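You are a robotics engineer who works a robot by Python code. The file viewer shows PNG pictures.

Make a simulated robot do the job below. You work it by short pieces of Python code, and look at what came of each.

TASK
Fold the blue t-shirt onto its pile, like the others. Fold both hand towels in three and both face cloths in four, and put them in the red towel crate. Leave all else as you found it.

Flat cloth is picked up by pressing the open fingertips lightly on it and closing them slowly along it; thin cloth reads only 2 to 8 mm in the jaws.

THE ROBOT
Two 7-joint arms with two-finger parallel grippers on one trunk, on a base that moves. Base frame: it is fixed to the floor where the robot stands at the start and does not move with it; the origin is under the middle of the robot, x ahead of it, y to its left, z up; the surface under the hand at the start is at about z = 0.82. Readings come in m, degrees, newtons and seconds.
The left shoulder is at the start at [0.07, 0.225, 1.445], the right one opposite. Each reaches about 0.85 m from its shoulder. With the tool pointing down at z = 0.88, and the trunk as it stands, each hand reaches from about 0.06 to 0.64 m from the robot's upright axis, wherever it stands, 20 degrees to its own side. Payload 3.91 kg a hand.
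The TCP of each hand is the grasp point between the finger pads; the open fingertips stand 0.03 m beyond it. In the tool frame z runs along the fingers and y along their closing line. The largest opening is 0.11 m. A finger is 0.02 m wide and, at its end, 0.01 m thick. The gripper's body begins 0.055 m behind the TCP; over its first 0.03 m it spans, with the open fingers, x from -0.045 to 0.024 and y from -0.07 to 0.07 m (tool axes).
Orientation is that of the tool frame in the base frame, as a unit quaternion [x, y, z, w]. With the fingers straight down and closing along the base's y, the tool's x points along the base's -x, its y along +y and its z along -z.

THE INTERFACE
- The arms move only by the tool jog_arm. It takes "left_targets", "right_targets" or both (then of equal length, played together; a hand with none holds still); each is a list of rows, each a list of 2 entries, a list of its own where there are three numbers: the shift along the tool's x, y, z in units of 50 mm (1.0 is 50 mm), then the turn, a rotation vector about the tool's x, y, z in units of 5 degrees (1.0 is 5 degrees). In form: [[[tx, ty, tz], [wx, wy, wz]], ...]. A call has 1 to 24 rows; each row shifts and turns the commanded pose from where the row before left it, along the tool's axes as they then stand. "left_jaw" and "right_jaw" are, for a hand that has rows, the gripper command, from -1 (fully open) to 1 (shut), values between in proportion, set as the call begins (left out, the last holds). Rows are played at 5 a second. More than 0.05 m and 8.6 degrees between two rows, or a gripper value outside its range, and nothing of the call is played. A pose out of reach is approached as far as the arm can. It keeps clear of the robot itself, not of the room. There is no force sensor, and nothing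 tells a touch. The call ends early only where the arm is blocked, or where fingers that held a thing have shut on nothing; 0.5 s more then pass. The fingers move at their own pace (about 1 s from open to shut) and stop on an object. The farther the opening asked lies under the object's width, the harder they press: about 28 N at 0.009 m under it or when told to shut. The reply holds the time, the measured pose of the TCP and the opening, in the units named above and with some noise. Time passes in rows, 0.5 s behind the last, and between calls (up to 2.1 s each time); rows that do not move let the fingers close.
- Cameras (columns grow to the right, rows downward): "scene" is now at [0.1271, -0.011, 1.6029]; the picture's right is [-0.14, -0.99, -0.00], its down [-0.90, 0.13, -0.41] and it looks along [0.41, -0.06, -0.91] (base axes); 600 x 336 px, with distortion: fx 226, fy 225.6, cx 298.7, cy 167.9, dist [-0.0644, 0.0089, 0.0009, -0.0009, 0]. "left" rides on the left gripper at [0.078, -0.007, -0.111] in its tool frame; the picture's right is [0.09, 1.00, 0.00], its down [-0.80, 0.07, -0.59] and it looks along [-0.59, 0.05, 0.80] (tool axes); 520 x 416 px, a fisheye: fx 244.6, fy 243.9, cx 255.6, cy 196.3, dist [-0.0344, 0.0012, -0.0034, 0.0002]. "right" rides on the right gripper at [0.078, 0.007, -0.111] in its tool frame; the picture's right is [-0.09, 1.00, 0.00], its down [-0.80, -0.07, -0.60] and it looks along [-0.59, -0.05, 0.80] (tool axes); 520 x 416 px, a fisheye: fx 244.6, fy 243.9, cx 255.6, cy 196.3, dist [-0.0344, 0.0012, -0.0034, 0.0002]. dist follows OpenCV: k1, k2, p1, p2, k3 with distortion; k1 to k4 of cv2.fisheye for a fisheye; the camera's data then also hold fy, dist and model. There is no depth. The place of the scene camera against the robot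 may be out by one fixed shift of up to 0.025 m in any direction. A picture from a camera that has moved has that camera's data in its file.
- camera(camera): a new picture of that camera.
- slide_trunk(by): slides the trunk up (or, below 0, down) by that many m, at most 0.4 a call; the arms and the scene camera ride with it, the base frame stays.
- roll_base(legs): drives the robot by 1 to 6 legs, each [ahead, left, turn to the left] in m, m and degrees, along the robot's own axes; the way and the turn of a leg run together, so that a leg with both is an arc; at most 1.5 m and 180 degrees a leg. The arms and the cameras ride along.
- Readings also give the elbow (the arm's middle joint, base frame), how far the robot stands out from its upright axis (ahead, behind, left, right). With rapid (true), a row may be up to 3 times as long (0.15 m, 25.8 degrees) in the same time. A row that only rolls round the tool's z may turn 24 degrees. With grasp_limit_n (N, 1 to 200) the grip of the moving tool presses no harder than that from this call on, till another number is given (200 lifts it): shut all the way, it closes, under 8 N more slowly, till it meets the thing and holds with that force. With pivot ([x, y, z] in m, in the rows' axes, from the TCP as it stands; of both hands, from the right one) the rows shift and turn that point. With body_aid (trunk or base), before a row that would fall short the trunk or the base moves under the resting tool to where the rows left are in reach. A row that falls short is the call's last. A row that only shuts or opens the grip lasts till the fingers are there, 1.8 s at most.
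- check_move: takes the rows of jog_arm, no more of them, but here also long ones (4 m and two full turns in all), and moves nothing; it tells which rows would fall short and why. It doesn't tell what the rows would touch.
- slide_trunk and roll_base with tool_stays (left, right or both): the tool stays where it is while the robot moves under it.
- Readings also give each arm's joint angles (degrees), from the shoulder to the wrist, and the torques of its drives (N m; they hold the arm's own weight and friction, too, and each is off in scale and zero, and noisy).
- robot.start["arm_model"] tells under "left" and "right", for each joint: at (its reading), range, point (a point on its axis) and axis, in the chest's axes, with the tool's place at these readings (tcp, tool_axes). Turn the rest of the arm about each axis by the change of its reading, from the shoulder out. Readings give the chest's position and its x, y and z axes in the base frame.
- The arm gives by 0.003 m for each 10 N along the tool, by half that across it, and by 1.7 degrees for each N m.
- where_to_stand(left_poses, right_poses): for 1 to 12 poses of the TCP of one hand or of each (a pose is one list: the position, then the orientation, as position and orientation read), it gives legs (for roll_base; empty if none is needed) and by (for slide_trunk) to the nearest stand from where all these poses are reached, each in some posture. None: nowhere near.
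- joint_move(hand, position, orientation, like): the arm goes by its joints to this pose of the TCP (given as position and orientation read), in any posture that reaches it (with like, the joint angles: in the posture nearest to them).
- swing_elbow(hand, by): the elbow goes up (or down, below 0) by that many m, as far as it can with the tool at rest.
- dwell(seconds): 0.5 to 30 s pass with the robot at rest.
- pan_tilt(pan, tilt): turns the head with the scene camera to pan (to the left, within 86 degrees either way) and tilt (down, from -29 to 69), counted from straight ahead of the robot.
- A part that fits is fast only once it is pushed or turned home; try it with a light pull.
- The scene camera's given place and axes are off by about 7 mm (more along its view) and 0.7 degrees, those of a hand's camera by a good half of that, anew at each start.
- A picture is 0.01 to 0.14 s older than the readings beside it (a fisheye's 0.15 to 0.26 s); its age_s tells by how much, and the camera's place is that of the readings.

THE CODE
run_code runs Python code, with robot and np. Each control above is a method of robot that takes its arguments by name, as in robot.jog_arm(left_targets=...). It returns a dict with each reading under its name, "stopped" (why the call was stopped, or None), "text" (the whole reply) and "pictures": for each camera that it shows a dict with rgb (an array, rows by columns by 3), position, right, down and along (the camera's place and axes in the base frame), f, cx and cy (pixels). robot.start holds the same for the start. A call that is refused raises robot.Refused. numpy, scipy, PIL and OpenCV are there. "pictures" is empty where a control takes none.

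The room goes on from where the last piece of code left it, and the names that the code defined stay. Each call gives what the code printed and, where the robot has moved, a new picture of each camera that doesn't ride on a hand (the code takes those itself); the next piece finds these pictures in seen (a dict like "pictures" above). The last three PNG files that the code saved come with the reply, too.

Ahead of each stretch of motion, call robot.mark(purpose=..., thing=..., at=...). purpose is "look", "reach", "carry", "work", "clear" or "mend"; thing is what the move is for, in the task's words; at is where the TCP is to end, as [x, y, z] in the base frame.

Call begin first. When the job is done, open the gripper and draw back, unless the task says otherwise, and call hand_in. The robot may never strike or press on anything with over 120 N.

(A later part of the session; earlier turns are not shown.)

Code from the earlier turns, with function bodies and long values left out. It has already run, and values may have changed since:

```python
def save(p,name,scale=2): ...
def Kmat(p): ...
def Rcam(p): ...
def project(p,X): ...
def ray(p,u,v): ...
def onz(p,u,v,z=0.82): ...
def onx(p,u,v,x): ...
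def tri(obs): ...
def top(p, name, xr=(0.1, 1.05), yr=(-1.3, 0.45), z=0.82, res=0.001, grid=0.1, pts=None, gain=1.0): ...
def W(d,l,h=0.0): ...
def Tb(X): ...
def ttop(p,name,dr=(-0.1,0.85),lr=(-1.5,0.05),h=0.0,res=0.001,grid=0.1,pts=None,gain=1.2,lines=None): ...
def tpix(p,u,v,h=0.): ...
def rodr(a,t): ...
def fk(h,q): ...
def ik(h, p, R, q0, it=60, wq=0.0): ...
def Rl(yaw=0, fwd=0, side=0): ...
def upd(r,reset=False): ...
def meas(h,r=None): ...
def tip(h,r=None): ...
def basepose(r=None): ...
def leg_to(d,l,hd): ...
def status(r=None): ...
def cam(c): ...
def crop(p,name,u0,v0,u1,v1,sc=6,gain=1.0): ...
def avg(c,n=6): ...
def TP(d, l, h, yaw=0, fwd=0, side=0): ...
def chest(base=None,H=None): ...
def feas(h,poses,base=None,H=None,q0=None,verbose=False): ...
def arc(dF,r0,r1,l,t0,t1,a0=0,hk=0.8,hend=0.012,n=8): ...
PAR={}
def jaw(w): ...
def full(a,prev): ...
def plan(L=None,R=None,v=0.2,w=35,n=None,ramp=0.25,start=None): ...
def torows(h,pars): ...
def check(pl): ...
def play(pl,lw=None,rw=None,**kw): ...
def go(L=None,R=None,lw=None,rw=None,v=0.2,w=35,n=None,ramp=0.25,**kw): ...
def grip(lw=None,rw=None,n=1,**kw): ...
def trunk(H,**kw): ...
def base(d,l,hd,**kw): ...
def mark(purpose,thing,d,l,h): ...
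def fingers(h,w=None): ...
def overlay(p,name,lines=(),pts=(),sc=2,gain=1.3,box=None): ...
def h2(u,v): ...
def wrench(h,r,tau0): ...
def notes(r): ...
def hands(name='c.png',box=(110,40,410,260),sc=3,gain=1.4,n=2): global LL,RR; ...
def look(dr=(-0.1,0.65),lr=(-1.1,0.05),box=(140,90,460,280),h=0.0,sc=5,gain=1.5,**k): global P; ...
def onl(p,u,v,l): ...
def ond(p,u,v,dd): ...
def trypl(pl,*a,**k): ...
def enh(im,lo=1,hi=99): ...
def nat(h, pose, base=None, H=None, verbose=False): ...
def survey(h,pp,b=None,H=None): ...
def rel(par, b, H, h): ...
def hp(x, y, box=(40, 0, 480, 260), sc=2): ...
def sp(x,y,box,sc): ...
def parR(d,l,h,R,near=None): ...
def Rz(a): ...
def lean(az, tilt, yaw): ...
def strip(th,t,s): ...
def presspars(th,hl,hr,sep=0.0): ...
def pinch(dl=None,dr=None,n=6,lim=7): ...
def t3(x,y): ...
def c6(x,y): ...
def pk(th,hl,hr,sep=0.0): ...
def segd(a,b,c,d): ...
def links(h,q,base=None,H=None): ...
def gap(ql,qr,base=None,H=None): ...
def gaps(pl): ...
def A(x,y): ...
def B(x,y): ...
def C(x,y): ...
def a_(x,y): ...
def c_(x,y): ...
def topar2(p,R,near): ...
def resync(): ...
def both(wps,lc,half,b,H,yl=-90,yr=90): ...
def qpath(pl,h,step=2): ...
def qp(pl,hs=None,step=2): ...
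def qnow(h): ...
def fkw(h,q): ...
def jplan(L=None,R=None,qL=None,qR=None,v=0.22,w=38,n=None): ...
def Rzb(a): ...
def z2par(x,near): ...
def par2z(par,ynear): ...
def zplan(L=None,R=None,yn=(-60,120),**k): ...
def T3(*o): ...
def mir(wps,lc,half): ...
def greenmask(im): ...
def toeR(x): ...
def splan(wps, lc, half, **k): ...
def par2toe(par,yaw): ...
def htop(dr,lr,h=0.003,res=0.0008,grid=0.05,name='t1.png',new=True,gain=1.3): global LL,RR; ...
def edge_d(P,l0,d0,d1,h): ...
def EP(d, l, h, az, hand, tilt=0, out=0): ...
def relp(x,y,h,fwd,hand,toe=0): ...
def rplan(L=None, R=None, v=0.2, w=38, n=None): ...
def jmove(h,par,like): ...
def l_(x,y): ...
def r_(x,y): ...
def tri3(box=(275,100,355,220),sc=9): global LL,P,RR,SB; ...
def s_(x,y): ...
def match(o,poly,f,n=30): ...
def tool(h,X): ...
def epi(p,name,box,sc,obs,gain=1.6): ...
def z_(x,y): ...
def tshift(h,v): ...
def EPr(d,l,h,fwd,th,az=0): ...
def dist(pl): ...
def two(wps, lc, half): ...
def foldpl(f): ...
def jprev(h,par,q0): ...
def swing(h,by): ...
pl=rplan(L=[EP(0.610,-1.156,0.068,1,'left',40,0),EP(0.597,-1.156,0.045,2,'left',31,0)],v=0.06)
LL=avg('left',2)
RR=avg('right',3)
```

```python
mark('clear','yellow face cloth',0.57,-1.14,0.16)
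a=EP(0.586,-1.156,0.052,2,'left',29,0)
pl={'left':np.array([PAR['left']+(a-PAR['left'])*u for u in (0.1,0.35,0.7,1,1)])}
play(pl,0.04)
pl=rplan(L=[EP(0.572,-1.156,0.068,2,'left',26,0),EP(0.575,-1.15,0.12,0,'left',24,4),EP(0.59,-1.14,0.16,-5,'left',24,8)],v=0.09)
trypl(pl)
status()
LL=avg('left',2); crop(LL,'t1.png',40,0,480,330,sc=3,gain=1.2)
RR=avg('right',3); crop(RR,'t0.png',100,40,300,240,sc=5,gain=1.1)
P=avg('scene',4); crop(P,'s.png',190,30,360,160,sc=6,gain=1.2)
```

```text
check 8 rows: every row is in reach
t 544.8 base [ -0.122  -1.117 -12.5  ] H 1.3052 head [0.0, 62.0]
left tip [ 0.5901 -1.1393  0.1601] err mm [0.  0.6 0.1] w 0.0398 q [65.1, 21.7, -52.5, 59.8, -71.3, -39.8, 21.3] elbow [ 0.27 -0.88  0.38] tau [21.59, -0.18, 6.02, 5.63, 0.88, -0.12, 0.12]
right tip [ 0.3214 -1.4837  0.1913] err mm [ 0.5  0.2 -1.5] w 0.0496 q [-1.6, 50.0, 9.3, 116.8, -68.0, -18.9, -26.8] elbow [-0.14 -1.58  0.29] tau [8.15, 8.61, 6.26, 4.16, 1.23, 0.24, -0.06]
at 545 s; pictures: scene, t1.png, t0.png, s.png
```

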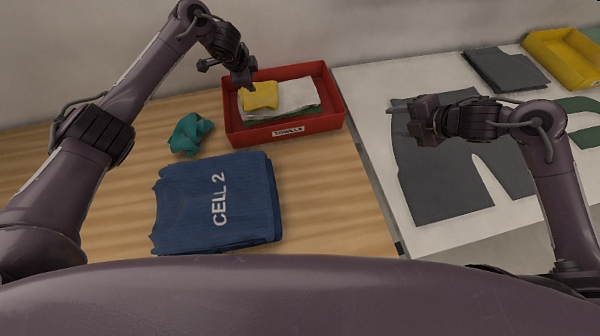

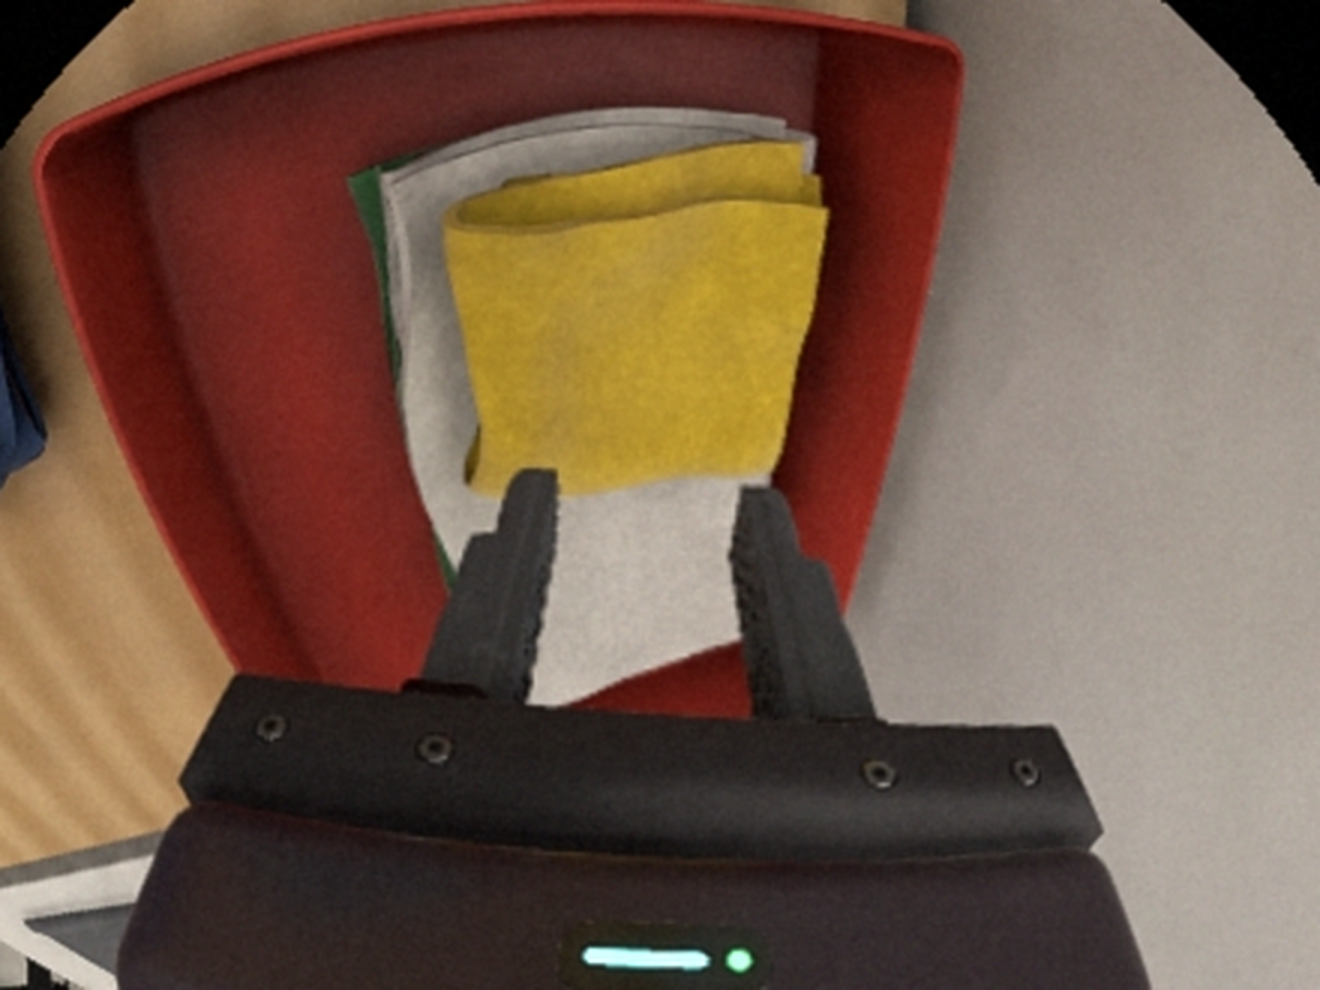

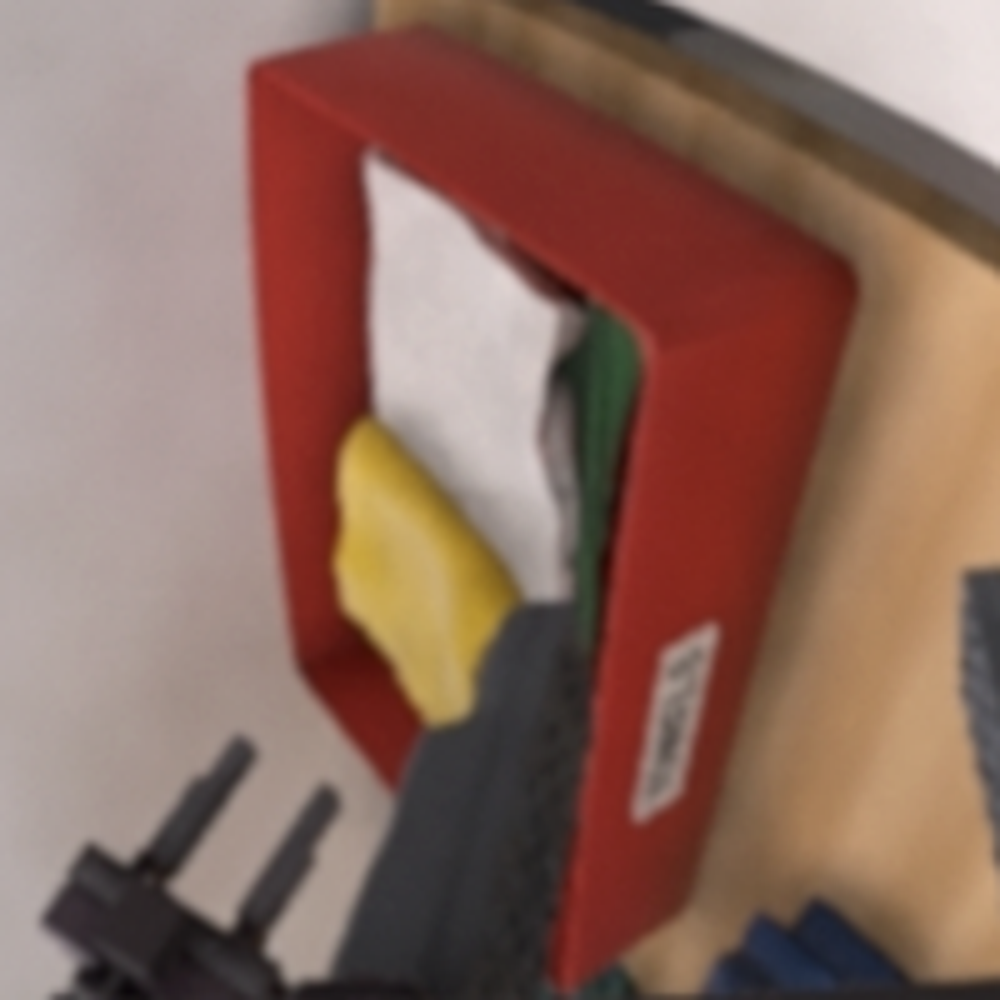

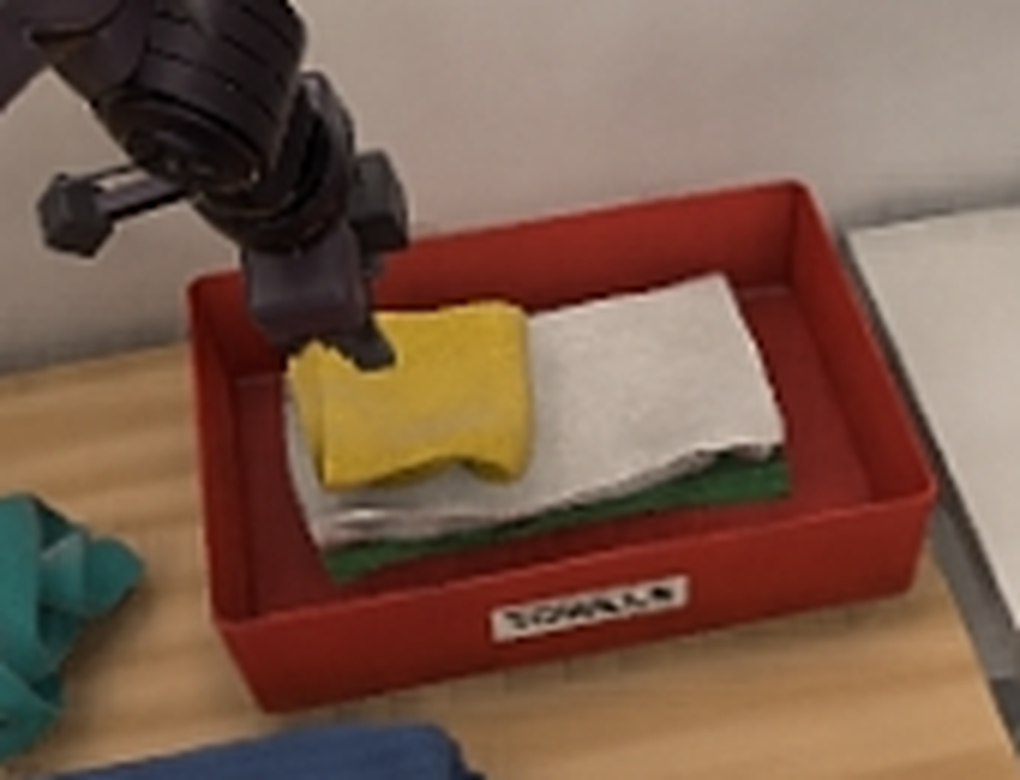

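```python
P=avg('scene',8); crop(P,'s.png',230,70,290,120,sc=16,gain=1.3)
crop(P,'t0.png',155,100,225,170,sc=14,gain=1.8)
LL=avg('left',4); crop(LL,'t1.png',160,30,330,180,sc=7,gain=1.3)
print(T3((LL,315.7,69.5),(P,242.5,88.5)), T3((LL,188,72),(P,243.5,110)), T3((LL,297,156),(P,275.5,80.5)),T3((LL,200,164),(P,276,108)))
```

```text
(array([ 0.678 , -1.0955,  0.0752]), [[-11.0, -8.6], [1.2, -3.7]]) (array([ 0.5637, -1.0881,  0.0734]), [[-4.3, -6.2], [1.5, -1.3]]) (array([ 0.6788, -1.2127,  0.075 ]), [[-2.2, -1.5], [0.2, -0.9]]) (array([ 0.5626, -1.196 ,  0.0605]), [[-4.6, -4.3], [1.0, -1.8]])
at 545 s; pictures: s.png, t0.png, t1.png
```

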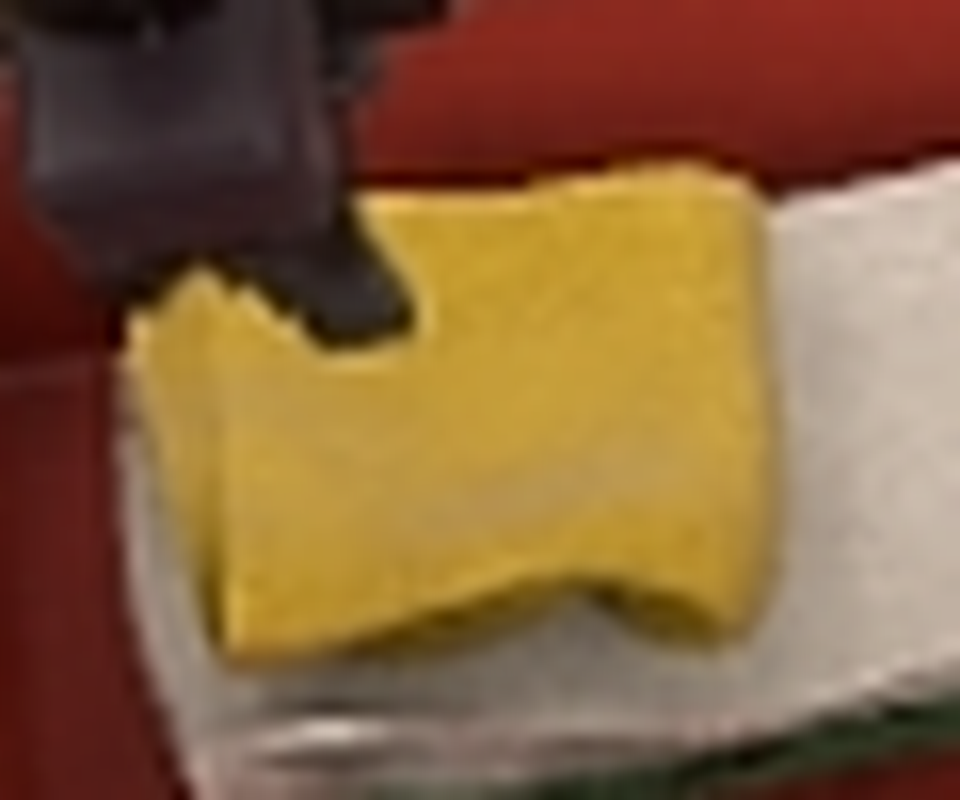

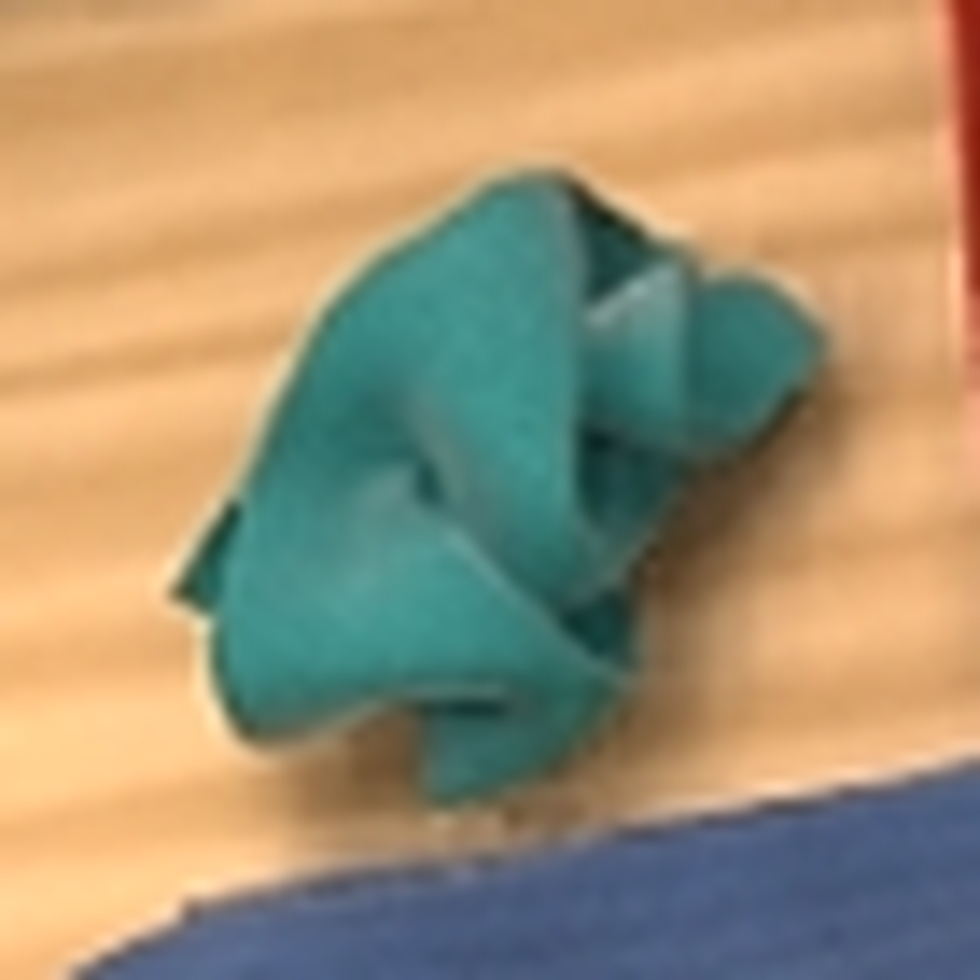

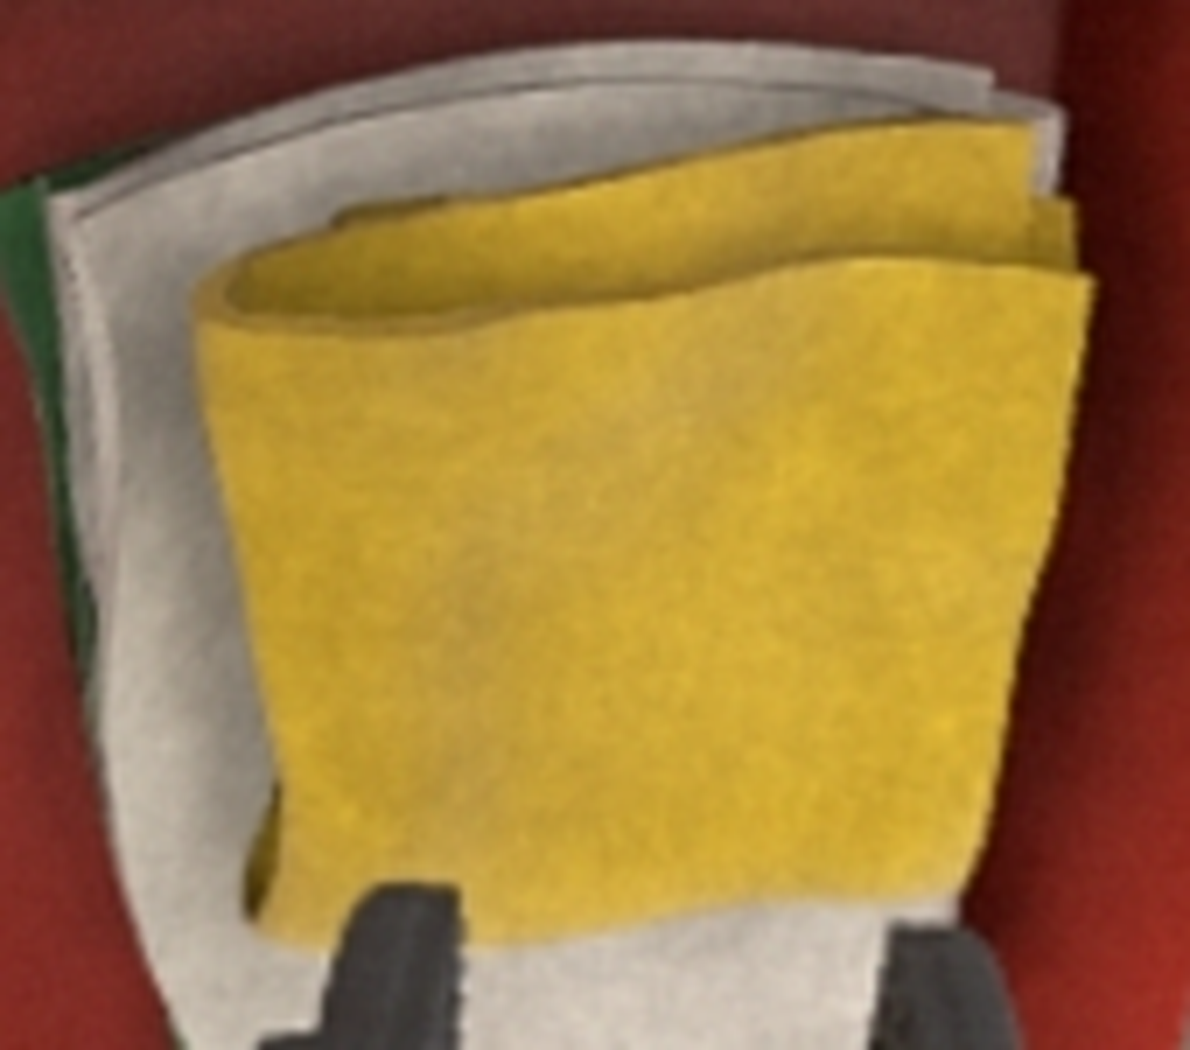

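```python
mark('reach','teal face cloth',0.54,-0.80,0.004)
pl=rplan(L=[EP(0.545,-1.10,0.145,-8,'left',46,8)],v=0.12)
trypl(pl)
status()
LL=avg('left',4); crop(LL,'t1.png',60,0,400,300,sc=4,gain=1.3)
```

```text
check 4 rows: every row is in reach
t 546.2 base [ -0.122  -1.117 -12.5  ] H 1.3052 head [0.0, 62.0]
left tip [ 0.5451 -1.0995  0.1437] err mm [ 0.2  0.6 -1.2] w 0.0398 q [47.8, 46.0, -61.0, 97.9, -35.0, -45.7, 10.6] elbow [ 0.2  -0.75  0.34] tau [17.17, 2.59, 7.85, 4.98, 1.2, -0.01, 0.08]
right tip [ 0.3217 -1.4836  0.1913] err mm [ 0.8  0.4 -1.5] w 0.0496 q [-1.3, 49.9, 9.1, 116.6, -67.9, -19.0, -26.8] elbow [-0.14 -1.58  0.29] tau [8.0, 8.2, 6.41, 4.42, 1.26, 0.3, -0.01]
at 546 s; pictures: scene, t1.png
```

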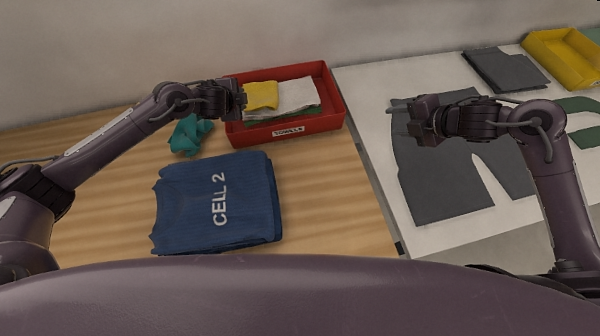

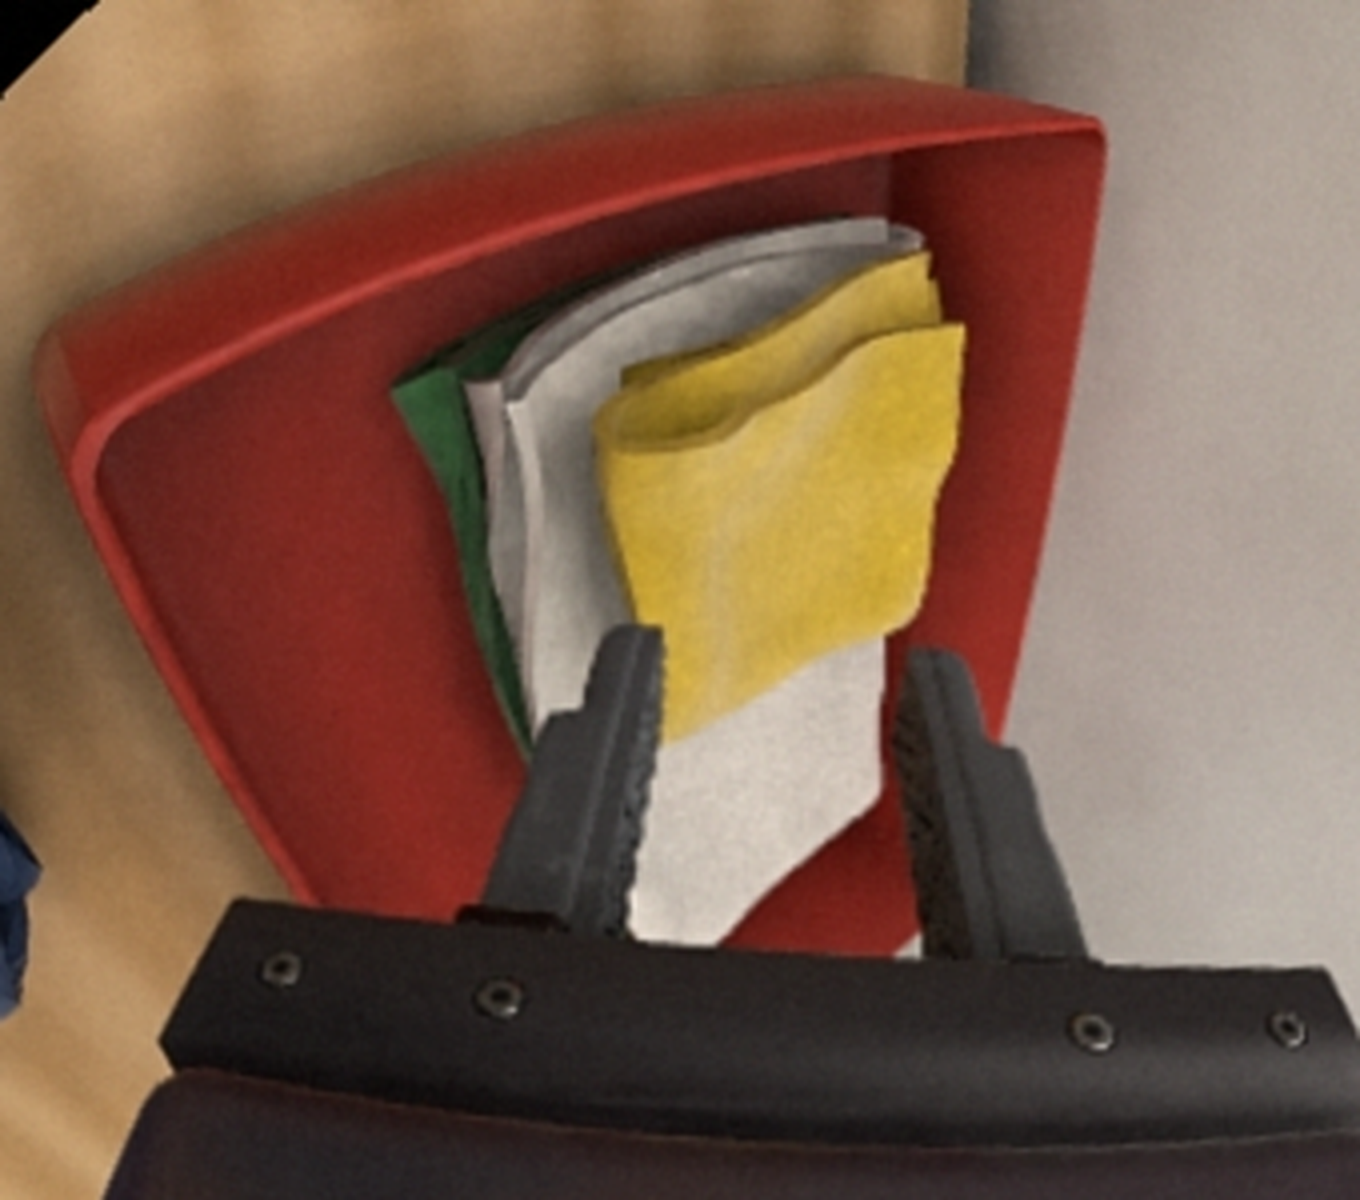

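```python
pl=rplan(L=[EP(0.53,-0.96,0.17,-18,'left',34,4),EP(0.535,-0.815,0.12,-30,'left',16,0)],v=0.2)
qp(pl)
trypl(pl,0.045)
status()
LL=avg('left',4); crop(LL,'t1.png',60,0,460,300,sc=3,gain=1.8)
ttop(LL,'t0.png',(0.42,0.72),(-1.0,-0.7),0.003,0.0004,0.05,gain=1.7)
P=avg('scene',4); crop(P,'s.png',135,80,235,180,sc=9,gain=1.8)
```

```text
left maxerr 0.0008
  q3 [-59 -55 -53 -54 -58] -57
  q4 [ 99 101  96  84  69] 69
  q5 [-42 -53 -61 -69 -73] -72
  q6 [-43 -32 -20 -13 -11] -10
  q7 [ 13  15   9  -4 -17] -17
check 9 rows: every row is in reach
t 549.2 base [ -0.122  -1.117 -12.5  ] H 1.3052 head [0.0, 62.0]
left tip [ 0.5354 -0.8146  0.1191] err mm [ 0.5  0.3 -0.8] w 0.0447 q [57.4, 61.0, -55.2, 69.5, -74.0, -11.8, -17.3] elbow [ 0.19 -0.7   0.41] tau [15.78, 5.96, 7.51, 3.31, 0.59, -0.04, 0.11]
right tip [ 0.3215 -1.4824  0.1918] err mm [ 0.6  1.5 -1. ] w 0.0496 q [-1.4, 50.0, 9.2, 116.7, -68.0, -19.0, -26.8] elbow [-0.14 -1.58  0.29] tau [8.71, 8.54, 5.99, 4.03, 1.25, 0.26, -0.04]
at 549 s; pictures: scene, t1.png, t0.png, s.png
```

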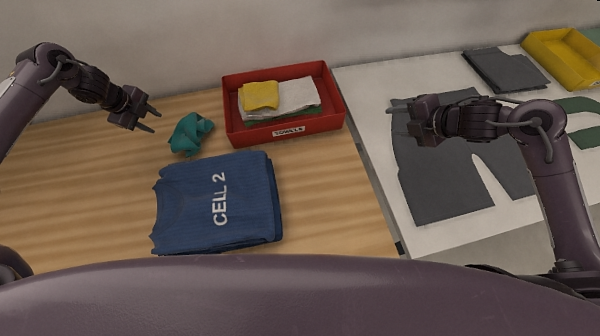

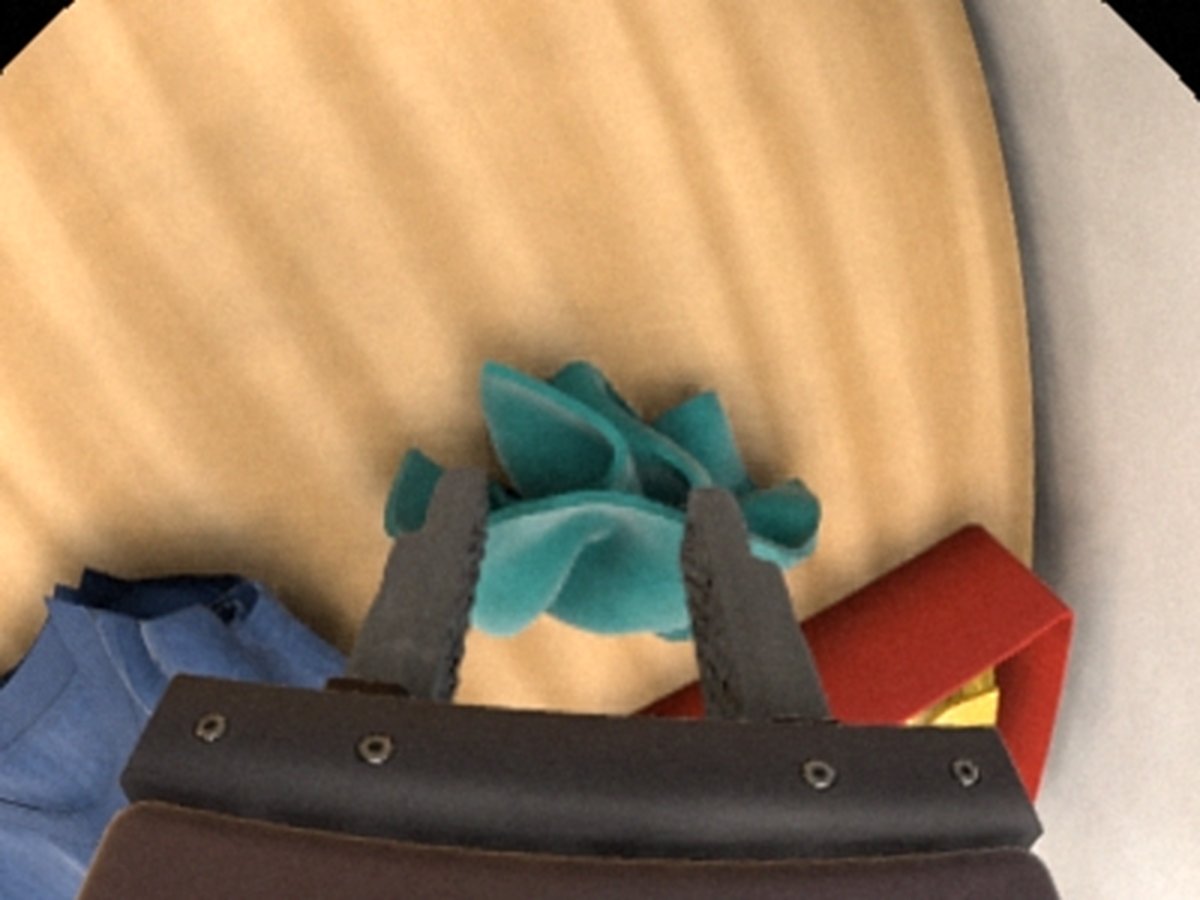

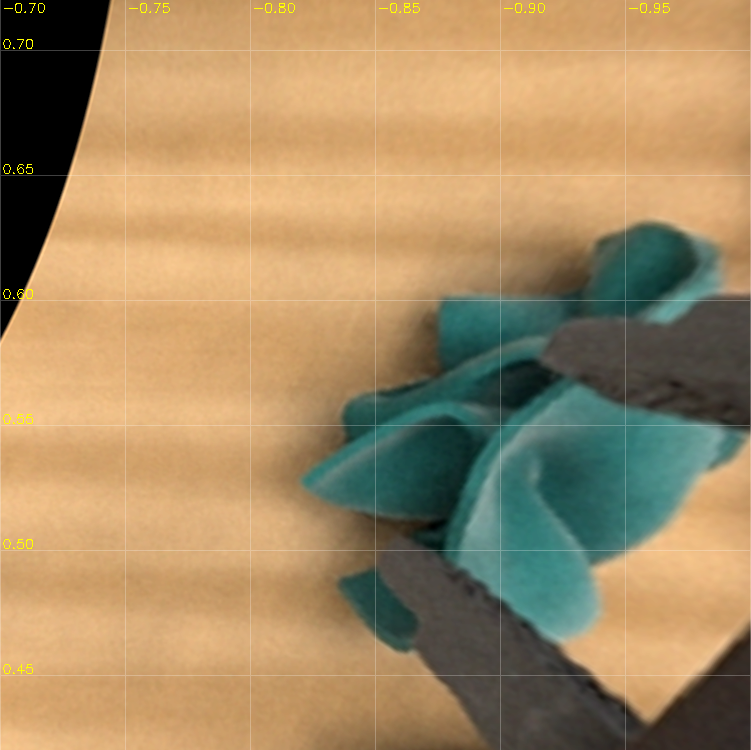

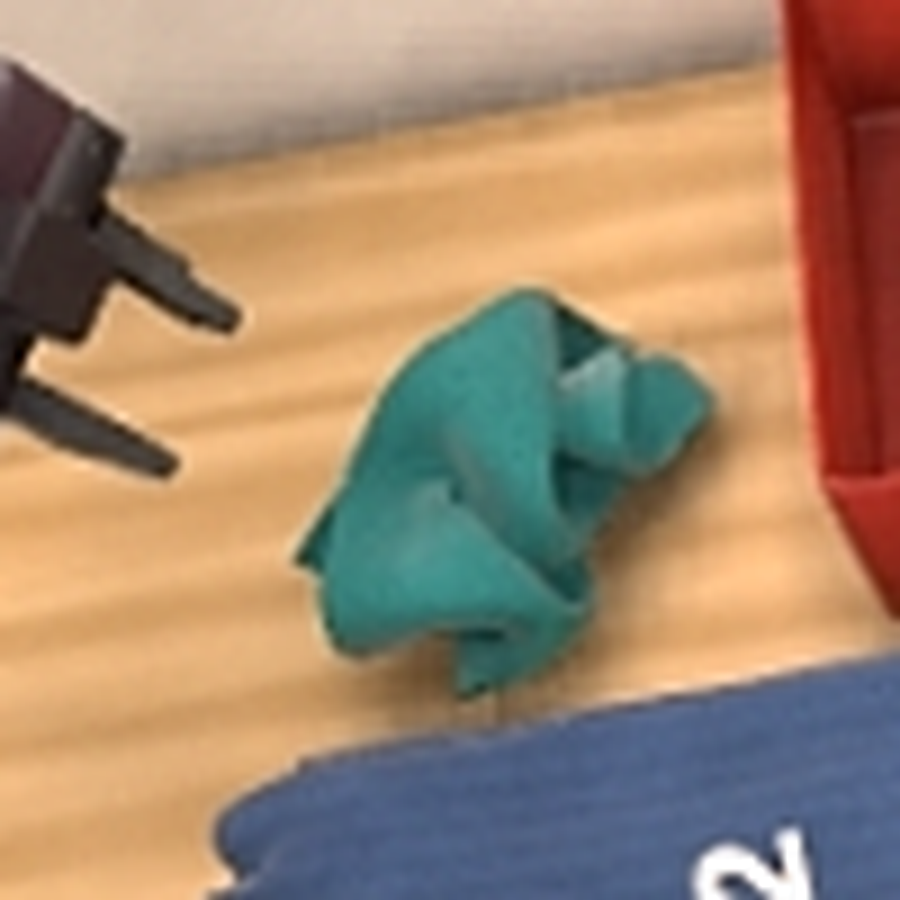

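```python
LL=avg('left',10); L1=LL; crop(LL,'t1.png',180,105,345,220,sc=9,gain=2.2)
P=avg('scene',8)
print(T3((LL,222,120.5),(P,167.5,141.8)))
print(T3((LL,198,149.5),(P,185.5,157)))
print(Tb(np.array(LL['position'])))
```

```text
(array([ 0.5264, -0.8093,  0.026 ]), [[-3.2, -0.9], [0.6, -0.8]])
(array([ 0.483 , -0.8481, -0.0237]), [[-0.2, -0.1], [0.0, -0.1]])
[ 0.5363924  -0.72489351  0.252     ]
at 549 s; pictures: t1.png
```

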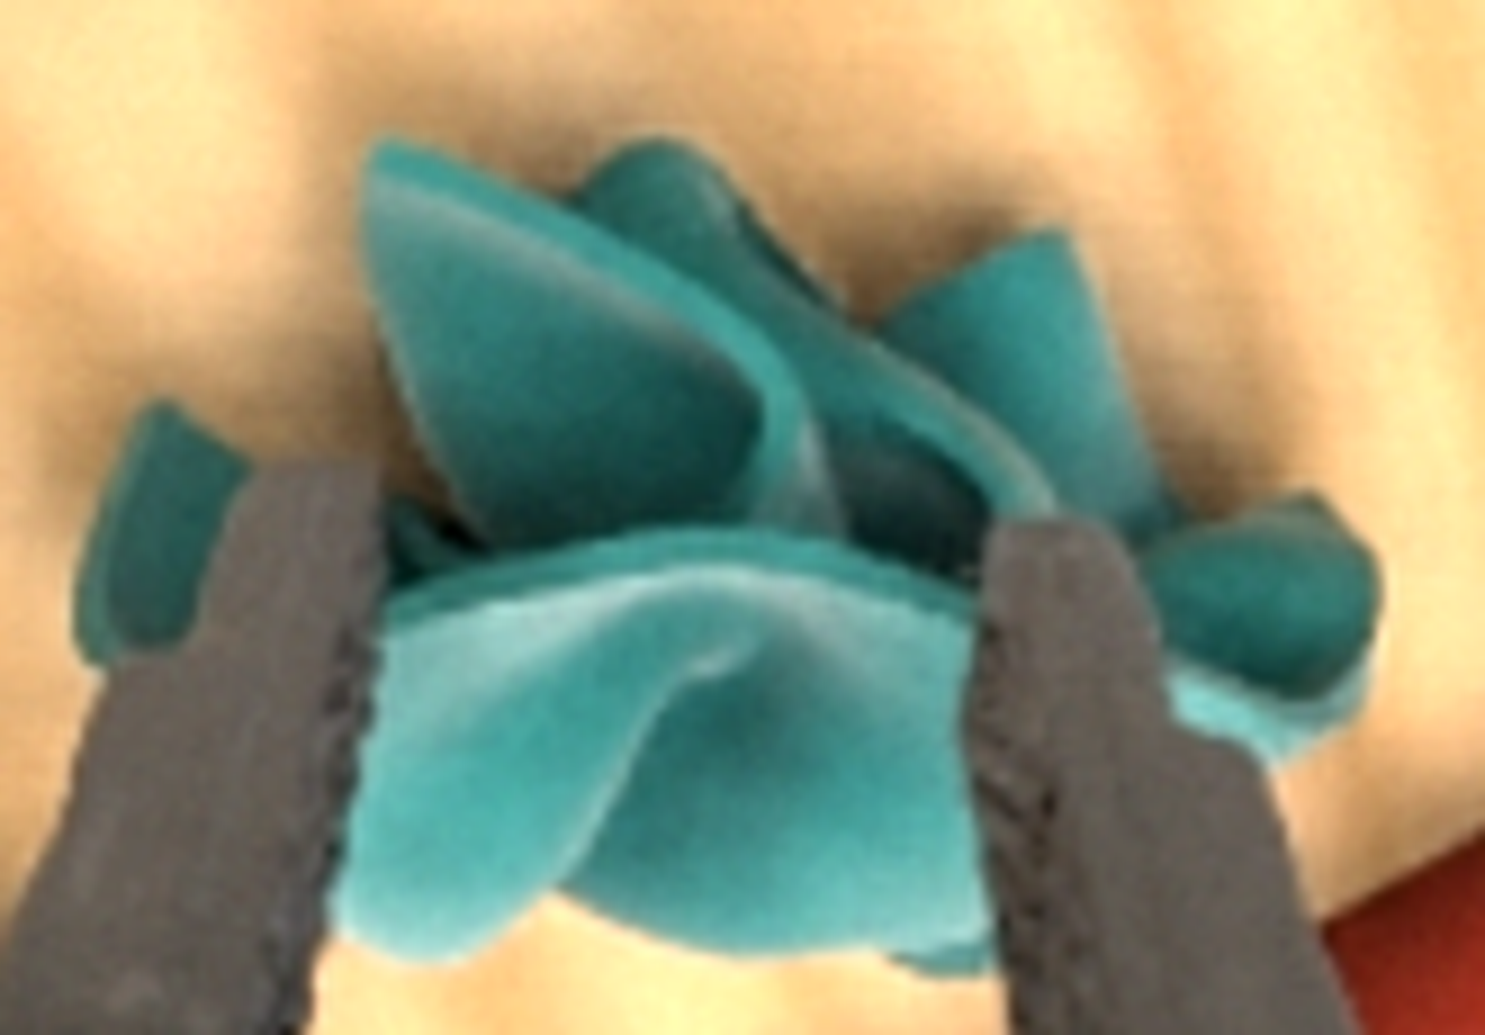

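```python
pl=rplan(L=[EP(0.525,-0.775,0.065,-15,'left',8,28)],v=0.1)
qp(pl)
trypl(pl,0.035)
status()
LL=avg('left',8); L2=LL; crop(LL,'t1.png',150,60,370,230,sc=6,gain=2.2)
print(Tb(np.array(LL['position'])))
```

```text
left maxerr 0.0249
  q3 [ -55  -59 -125] -124
  q4 [62 35 18] 17
  q5 [-75 -81 -58] -57
  q6 [-8  3 65] 64
  q7 [-20 -31 -10] -10
check 5 rows: every row is in reach
t 551.7 base [ -0.122  -1.117 -12.5  ] H 1.3042 head [0.0, 62.0]
left tip [ 0.525  -0.7738  0.0639] err mm [ 0.1  1.2 -1.1] w 0.0347 q [76.1, 39.8, -123.6, 17.5, -59.6, 64.4, -12.2] elbow [ 0.26 -0.79  0.42] tau [19.82, 2.81, 2.1, -4.32, 0.09, 0.39, 0.0]
right tip [ 0.3215 -1.4822  0.1918] err mm [ 0.6  1.7 -1. ] w 0.0496 q [-1.4, 50.0, 9.3, 116.8, -68.1, -18.9, -26.6] elbow [-0.14 -1.58  0.29] tau [8.8, 8.59, 5.97, 3.65, 1.27, 0.23, -0.06]
[ 0.54276916 -0.63844869  0.1489    ]
at 552 s; pictures: scene, t1.png
```

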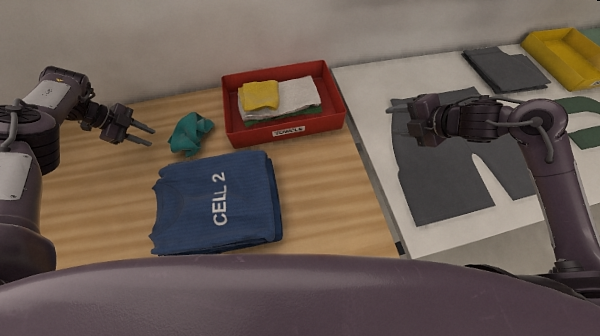

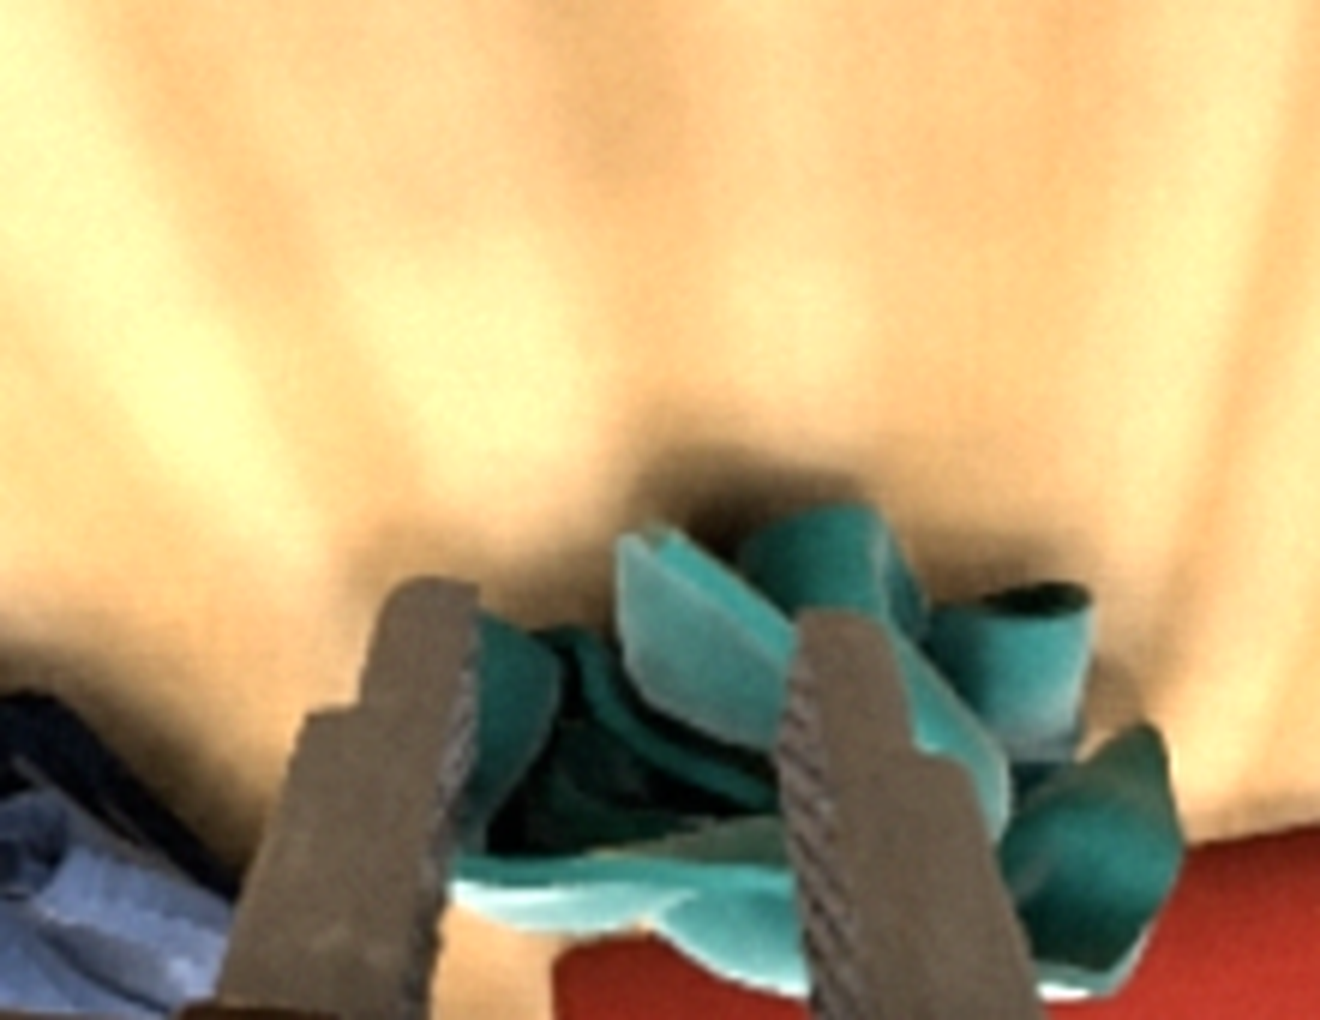

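```python
print('tip',T3((L1,222.5,120.3),(L2,257.5,148)))
print('B',T3((L1,297.5,130.5),(L2,331,157.5)))
print('mid',T3((L1,253,120.3),(L2,293,144)))
print('far',T3((L1,325,160),(L2,341,180.5)))
L2=avg('left',16); crop(L2,'t1.png',225,130,325,210,sc=13,gain=2.0)
crop(L1,'t0.png',205,110,305,180,sc=13,gain=2.0)
```

```text
tip (array([ 0.5267, -0.8134,  0.0212]), [[-2.1, 0.9], [2.6, -0.3]])
B (array([ 0.6002, -0.8764,  0.0052]), [[0.2, -0.1], [-0.2, -0.0]])
mid (array([ 0.5574, -0.8368,  0.0066]), [[0.1, -0.1], [-0.1, 0.0]])
far (array([ 0.6204, -0.9358,  0.008 ]), [[-0.5, 0.3], [0.6, -0.0]])
at 552 s; pictures: t1.png, t0.png
```

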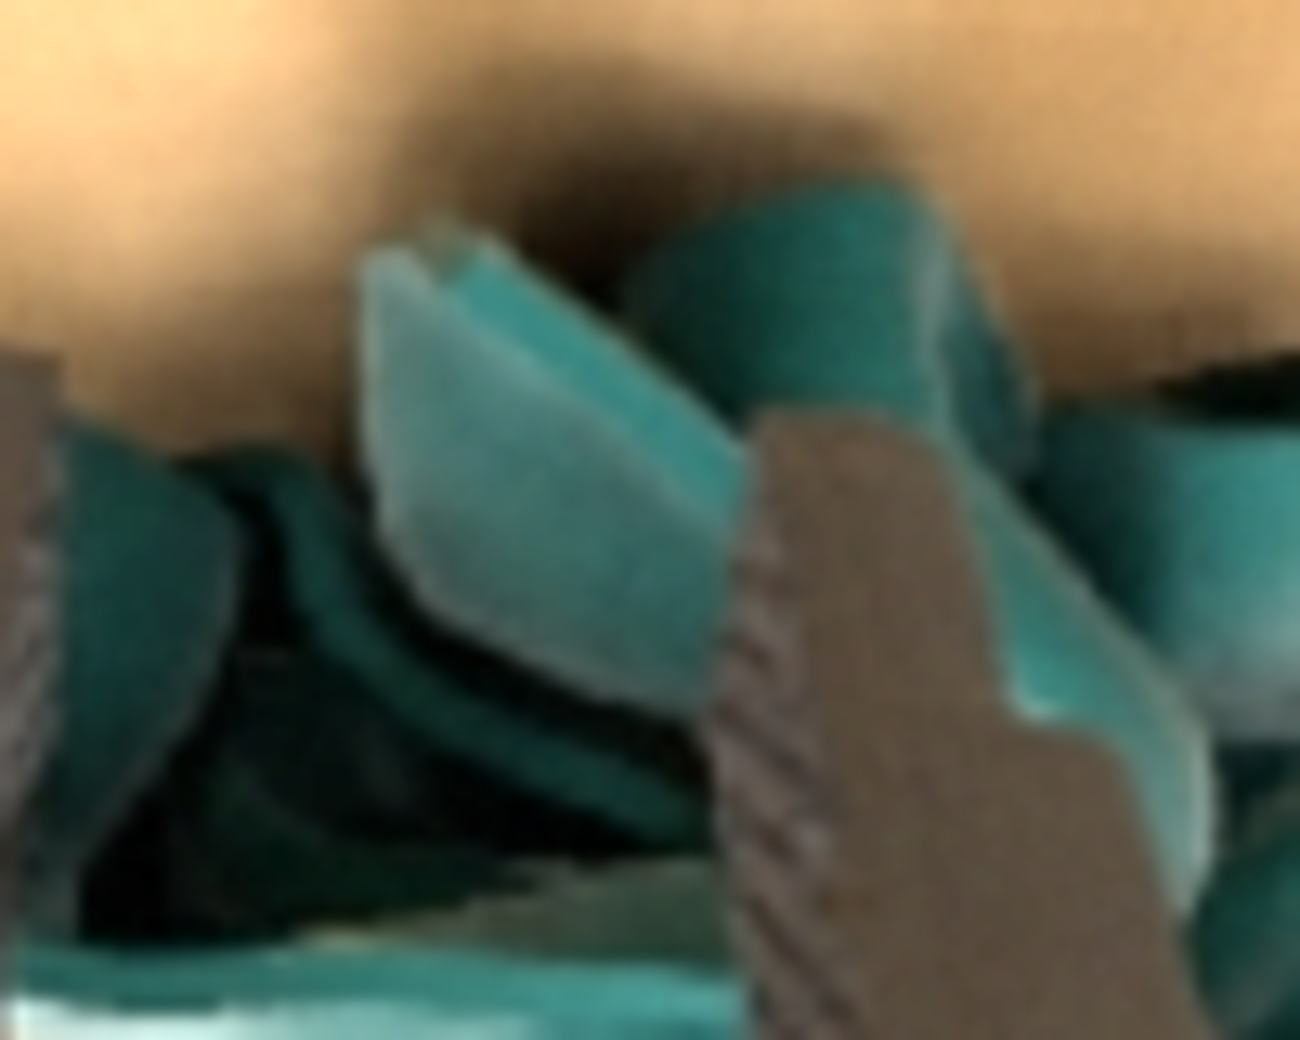

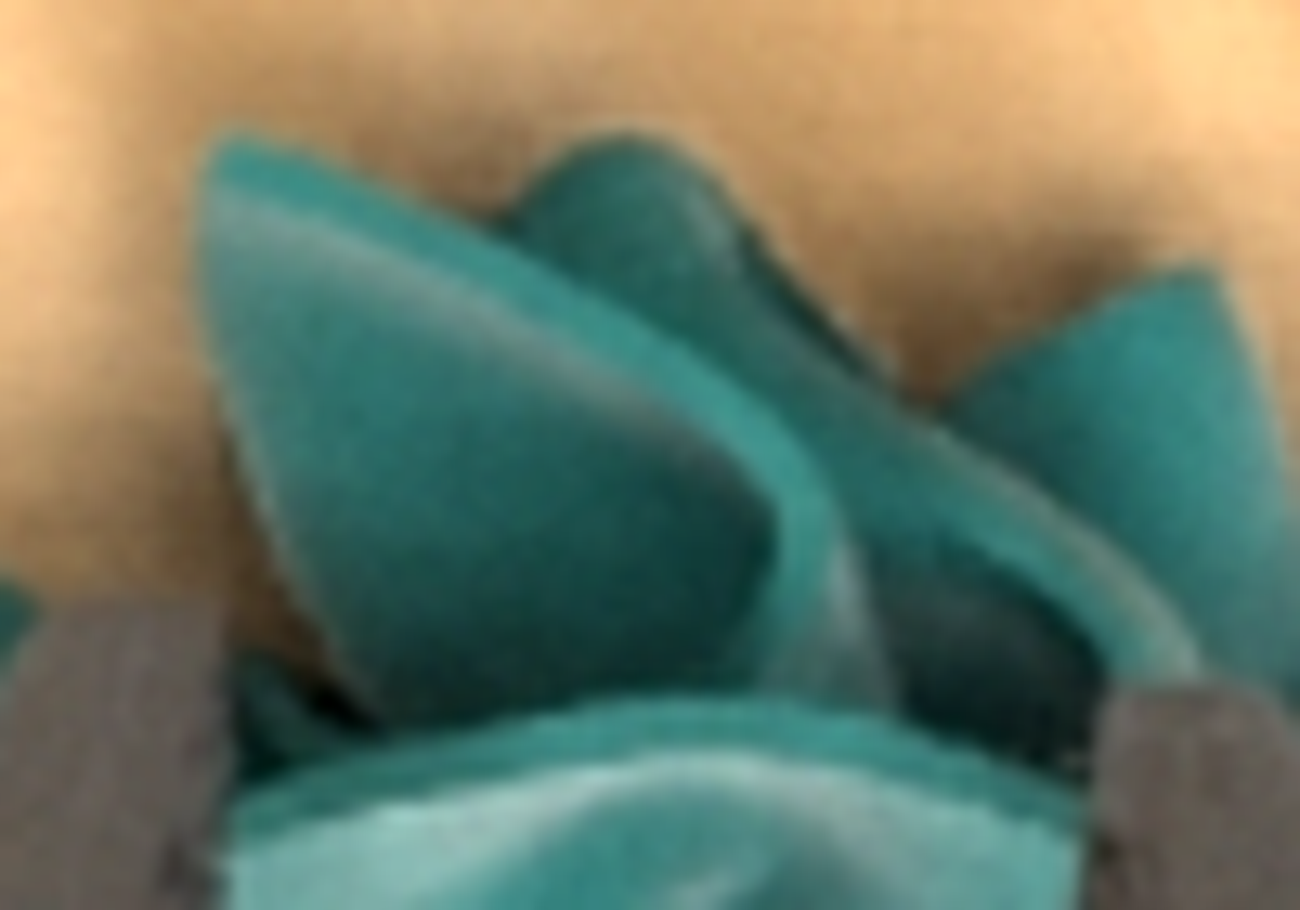

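```python
def curve3(pa,A,pb,B,n=200):
    B=np.array(B,float); t=np.r_[0,np.cumsum(np.linalg.norm(np.diff(B,axis=0),axis=1))]; s=np.linspace(0,t[-1],n)
    Bs=np.c_[np.interp(s,t,B[:,0]),np.interp(s,t,B[:,1])]
    for a in A:
        best=min(((np.abs(np.array(tri([(pa,*a),(pb,*b)])[1])).sum(),i) for i,b in enumerate(Bs)))
        X=Tb(tri([(pa,*a),(pb,*Bs[best[1]])])[0]); print(np.round(X,4),round(best[0],2),best[1])
f1=lambda P_:[(x/13+205-.5,y/13+110-.5) for x,y in P_]; f2=lambda P_:[(x/13+225-.5,y/13+130-.5) for x,y in P_]
print('far');curve3(L1,f1([(215,185),(300,220),(400,265),(500,310),(600,365),(720,450)]),L2,f2([(380,240),(520,360),(640,460),(730,530),(900,660)]),80)
print('near');curve3(L2,f2([(365,260),(370,430),(385,540),(440,615),(580,680)]),L1,f1([(200,170),(210,310),(280,520),(380,715),(500,900)]),80)
```

```text
far
[ 0.5261 -0.8139  0.027 ] 0.2 13
[ 0.5304 -0.8185  0.0303] 0.2 25
[ 0.5353 -0.8242  0.0341] 0.0 39
[ 0.5402 -0.8302  0.0371] 0.2 52
[ 0.5448 -0.8377  0.0383] 0.0 63
[ 0.55   -0.8495  0.0382] 0.2 75
near
[ 0.5133 -0.8644 -0.0155] 0.1 36
[ 0.5148 -0.8502  0.0116] 1.9 36
[ 0.5163 -0.841   0.0275] 2.1 35
[ 0.5217 -0.8168  0.0483] 0.0 18
[ 0.5295 -0.7976  0.0648] 6.2 0
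at 552 s; pictures: none, as the robot has not moved
```

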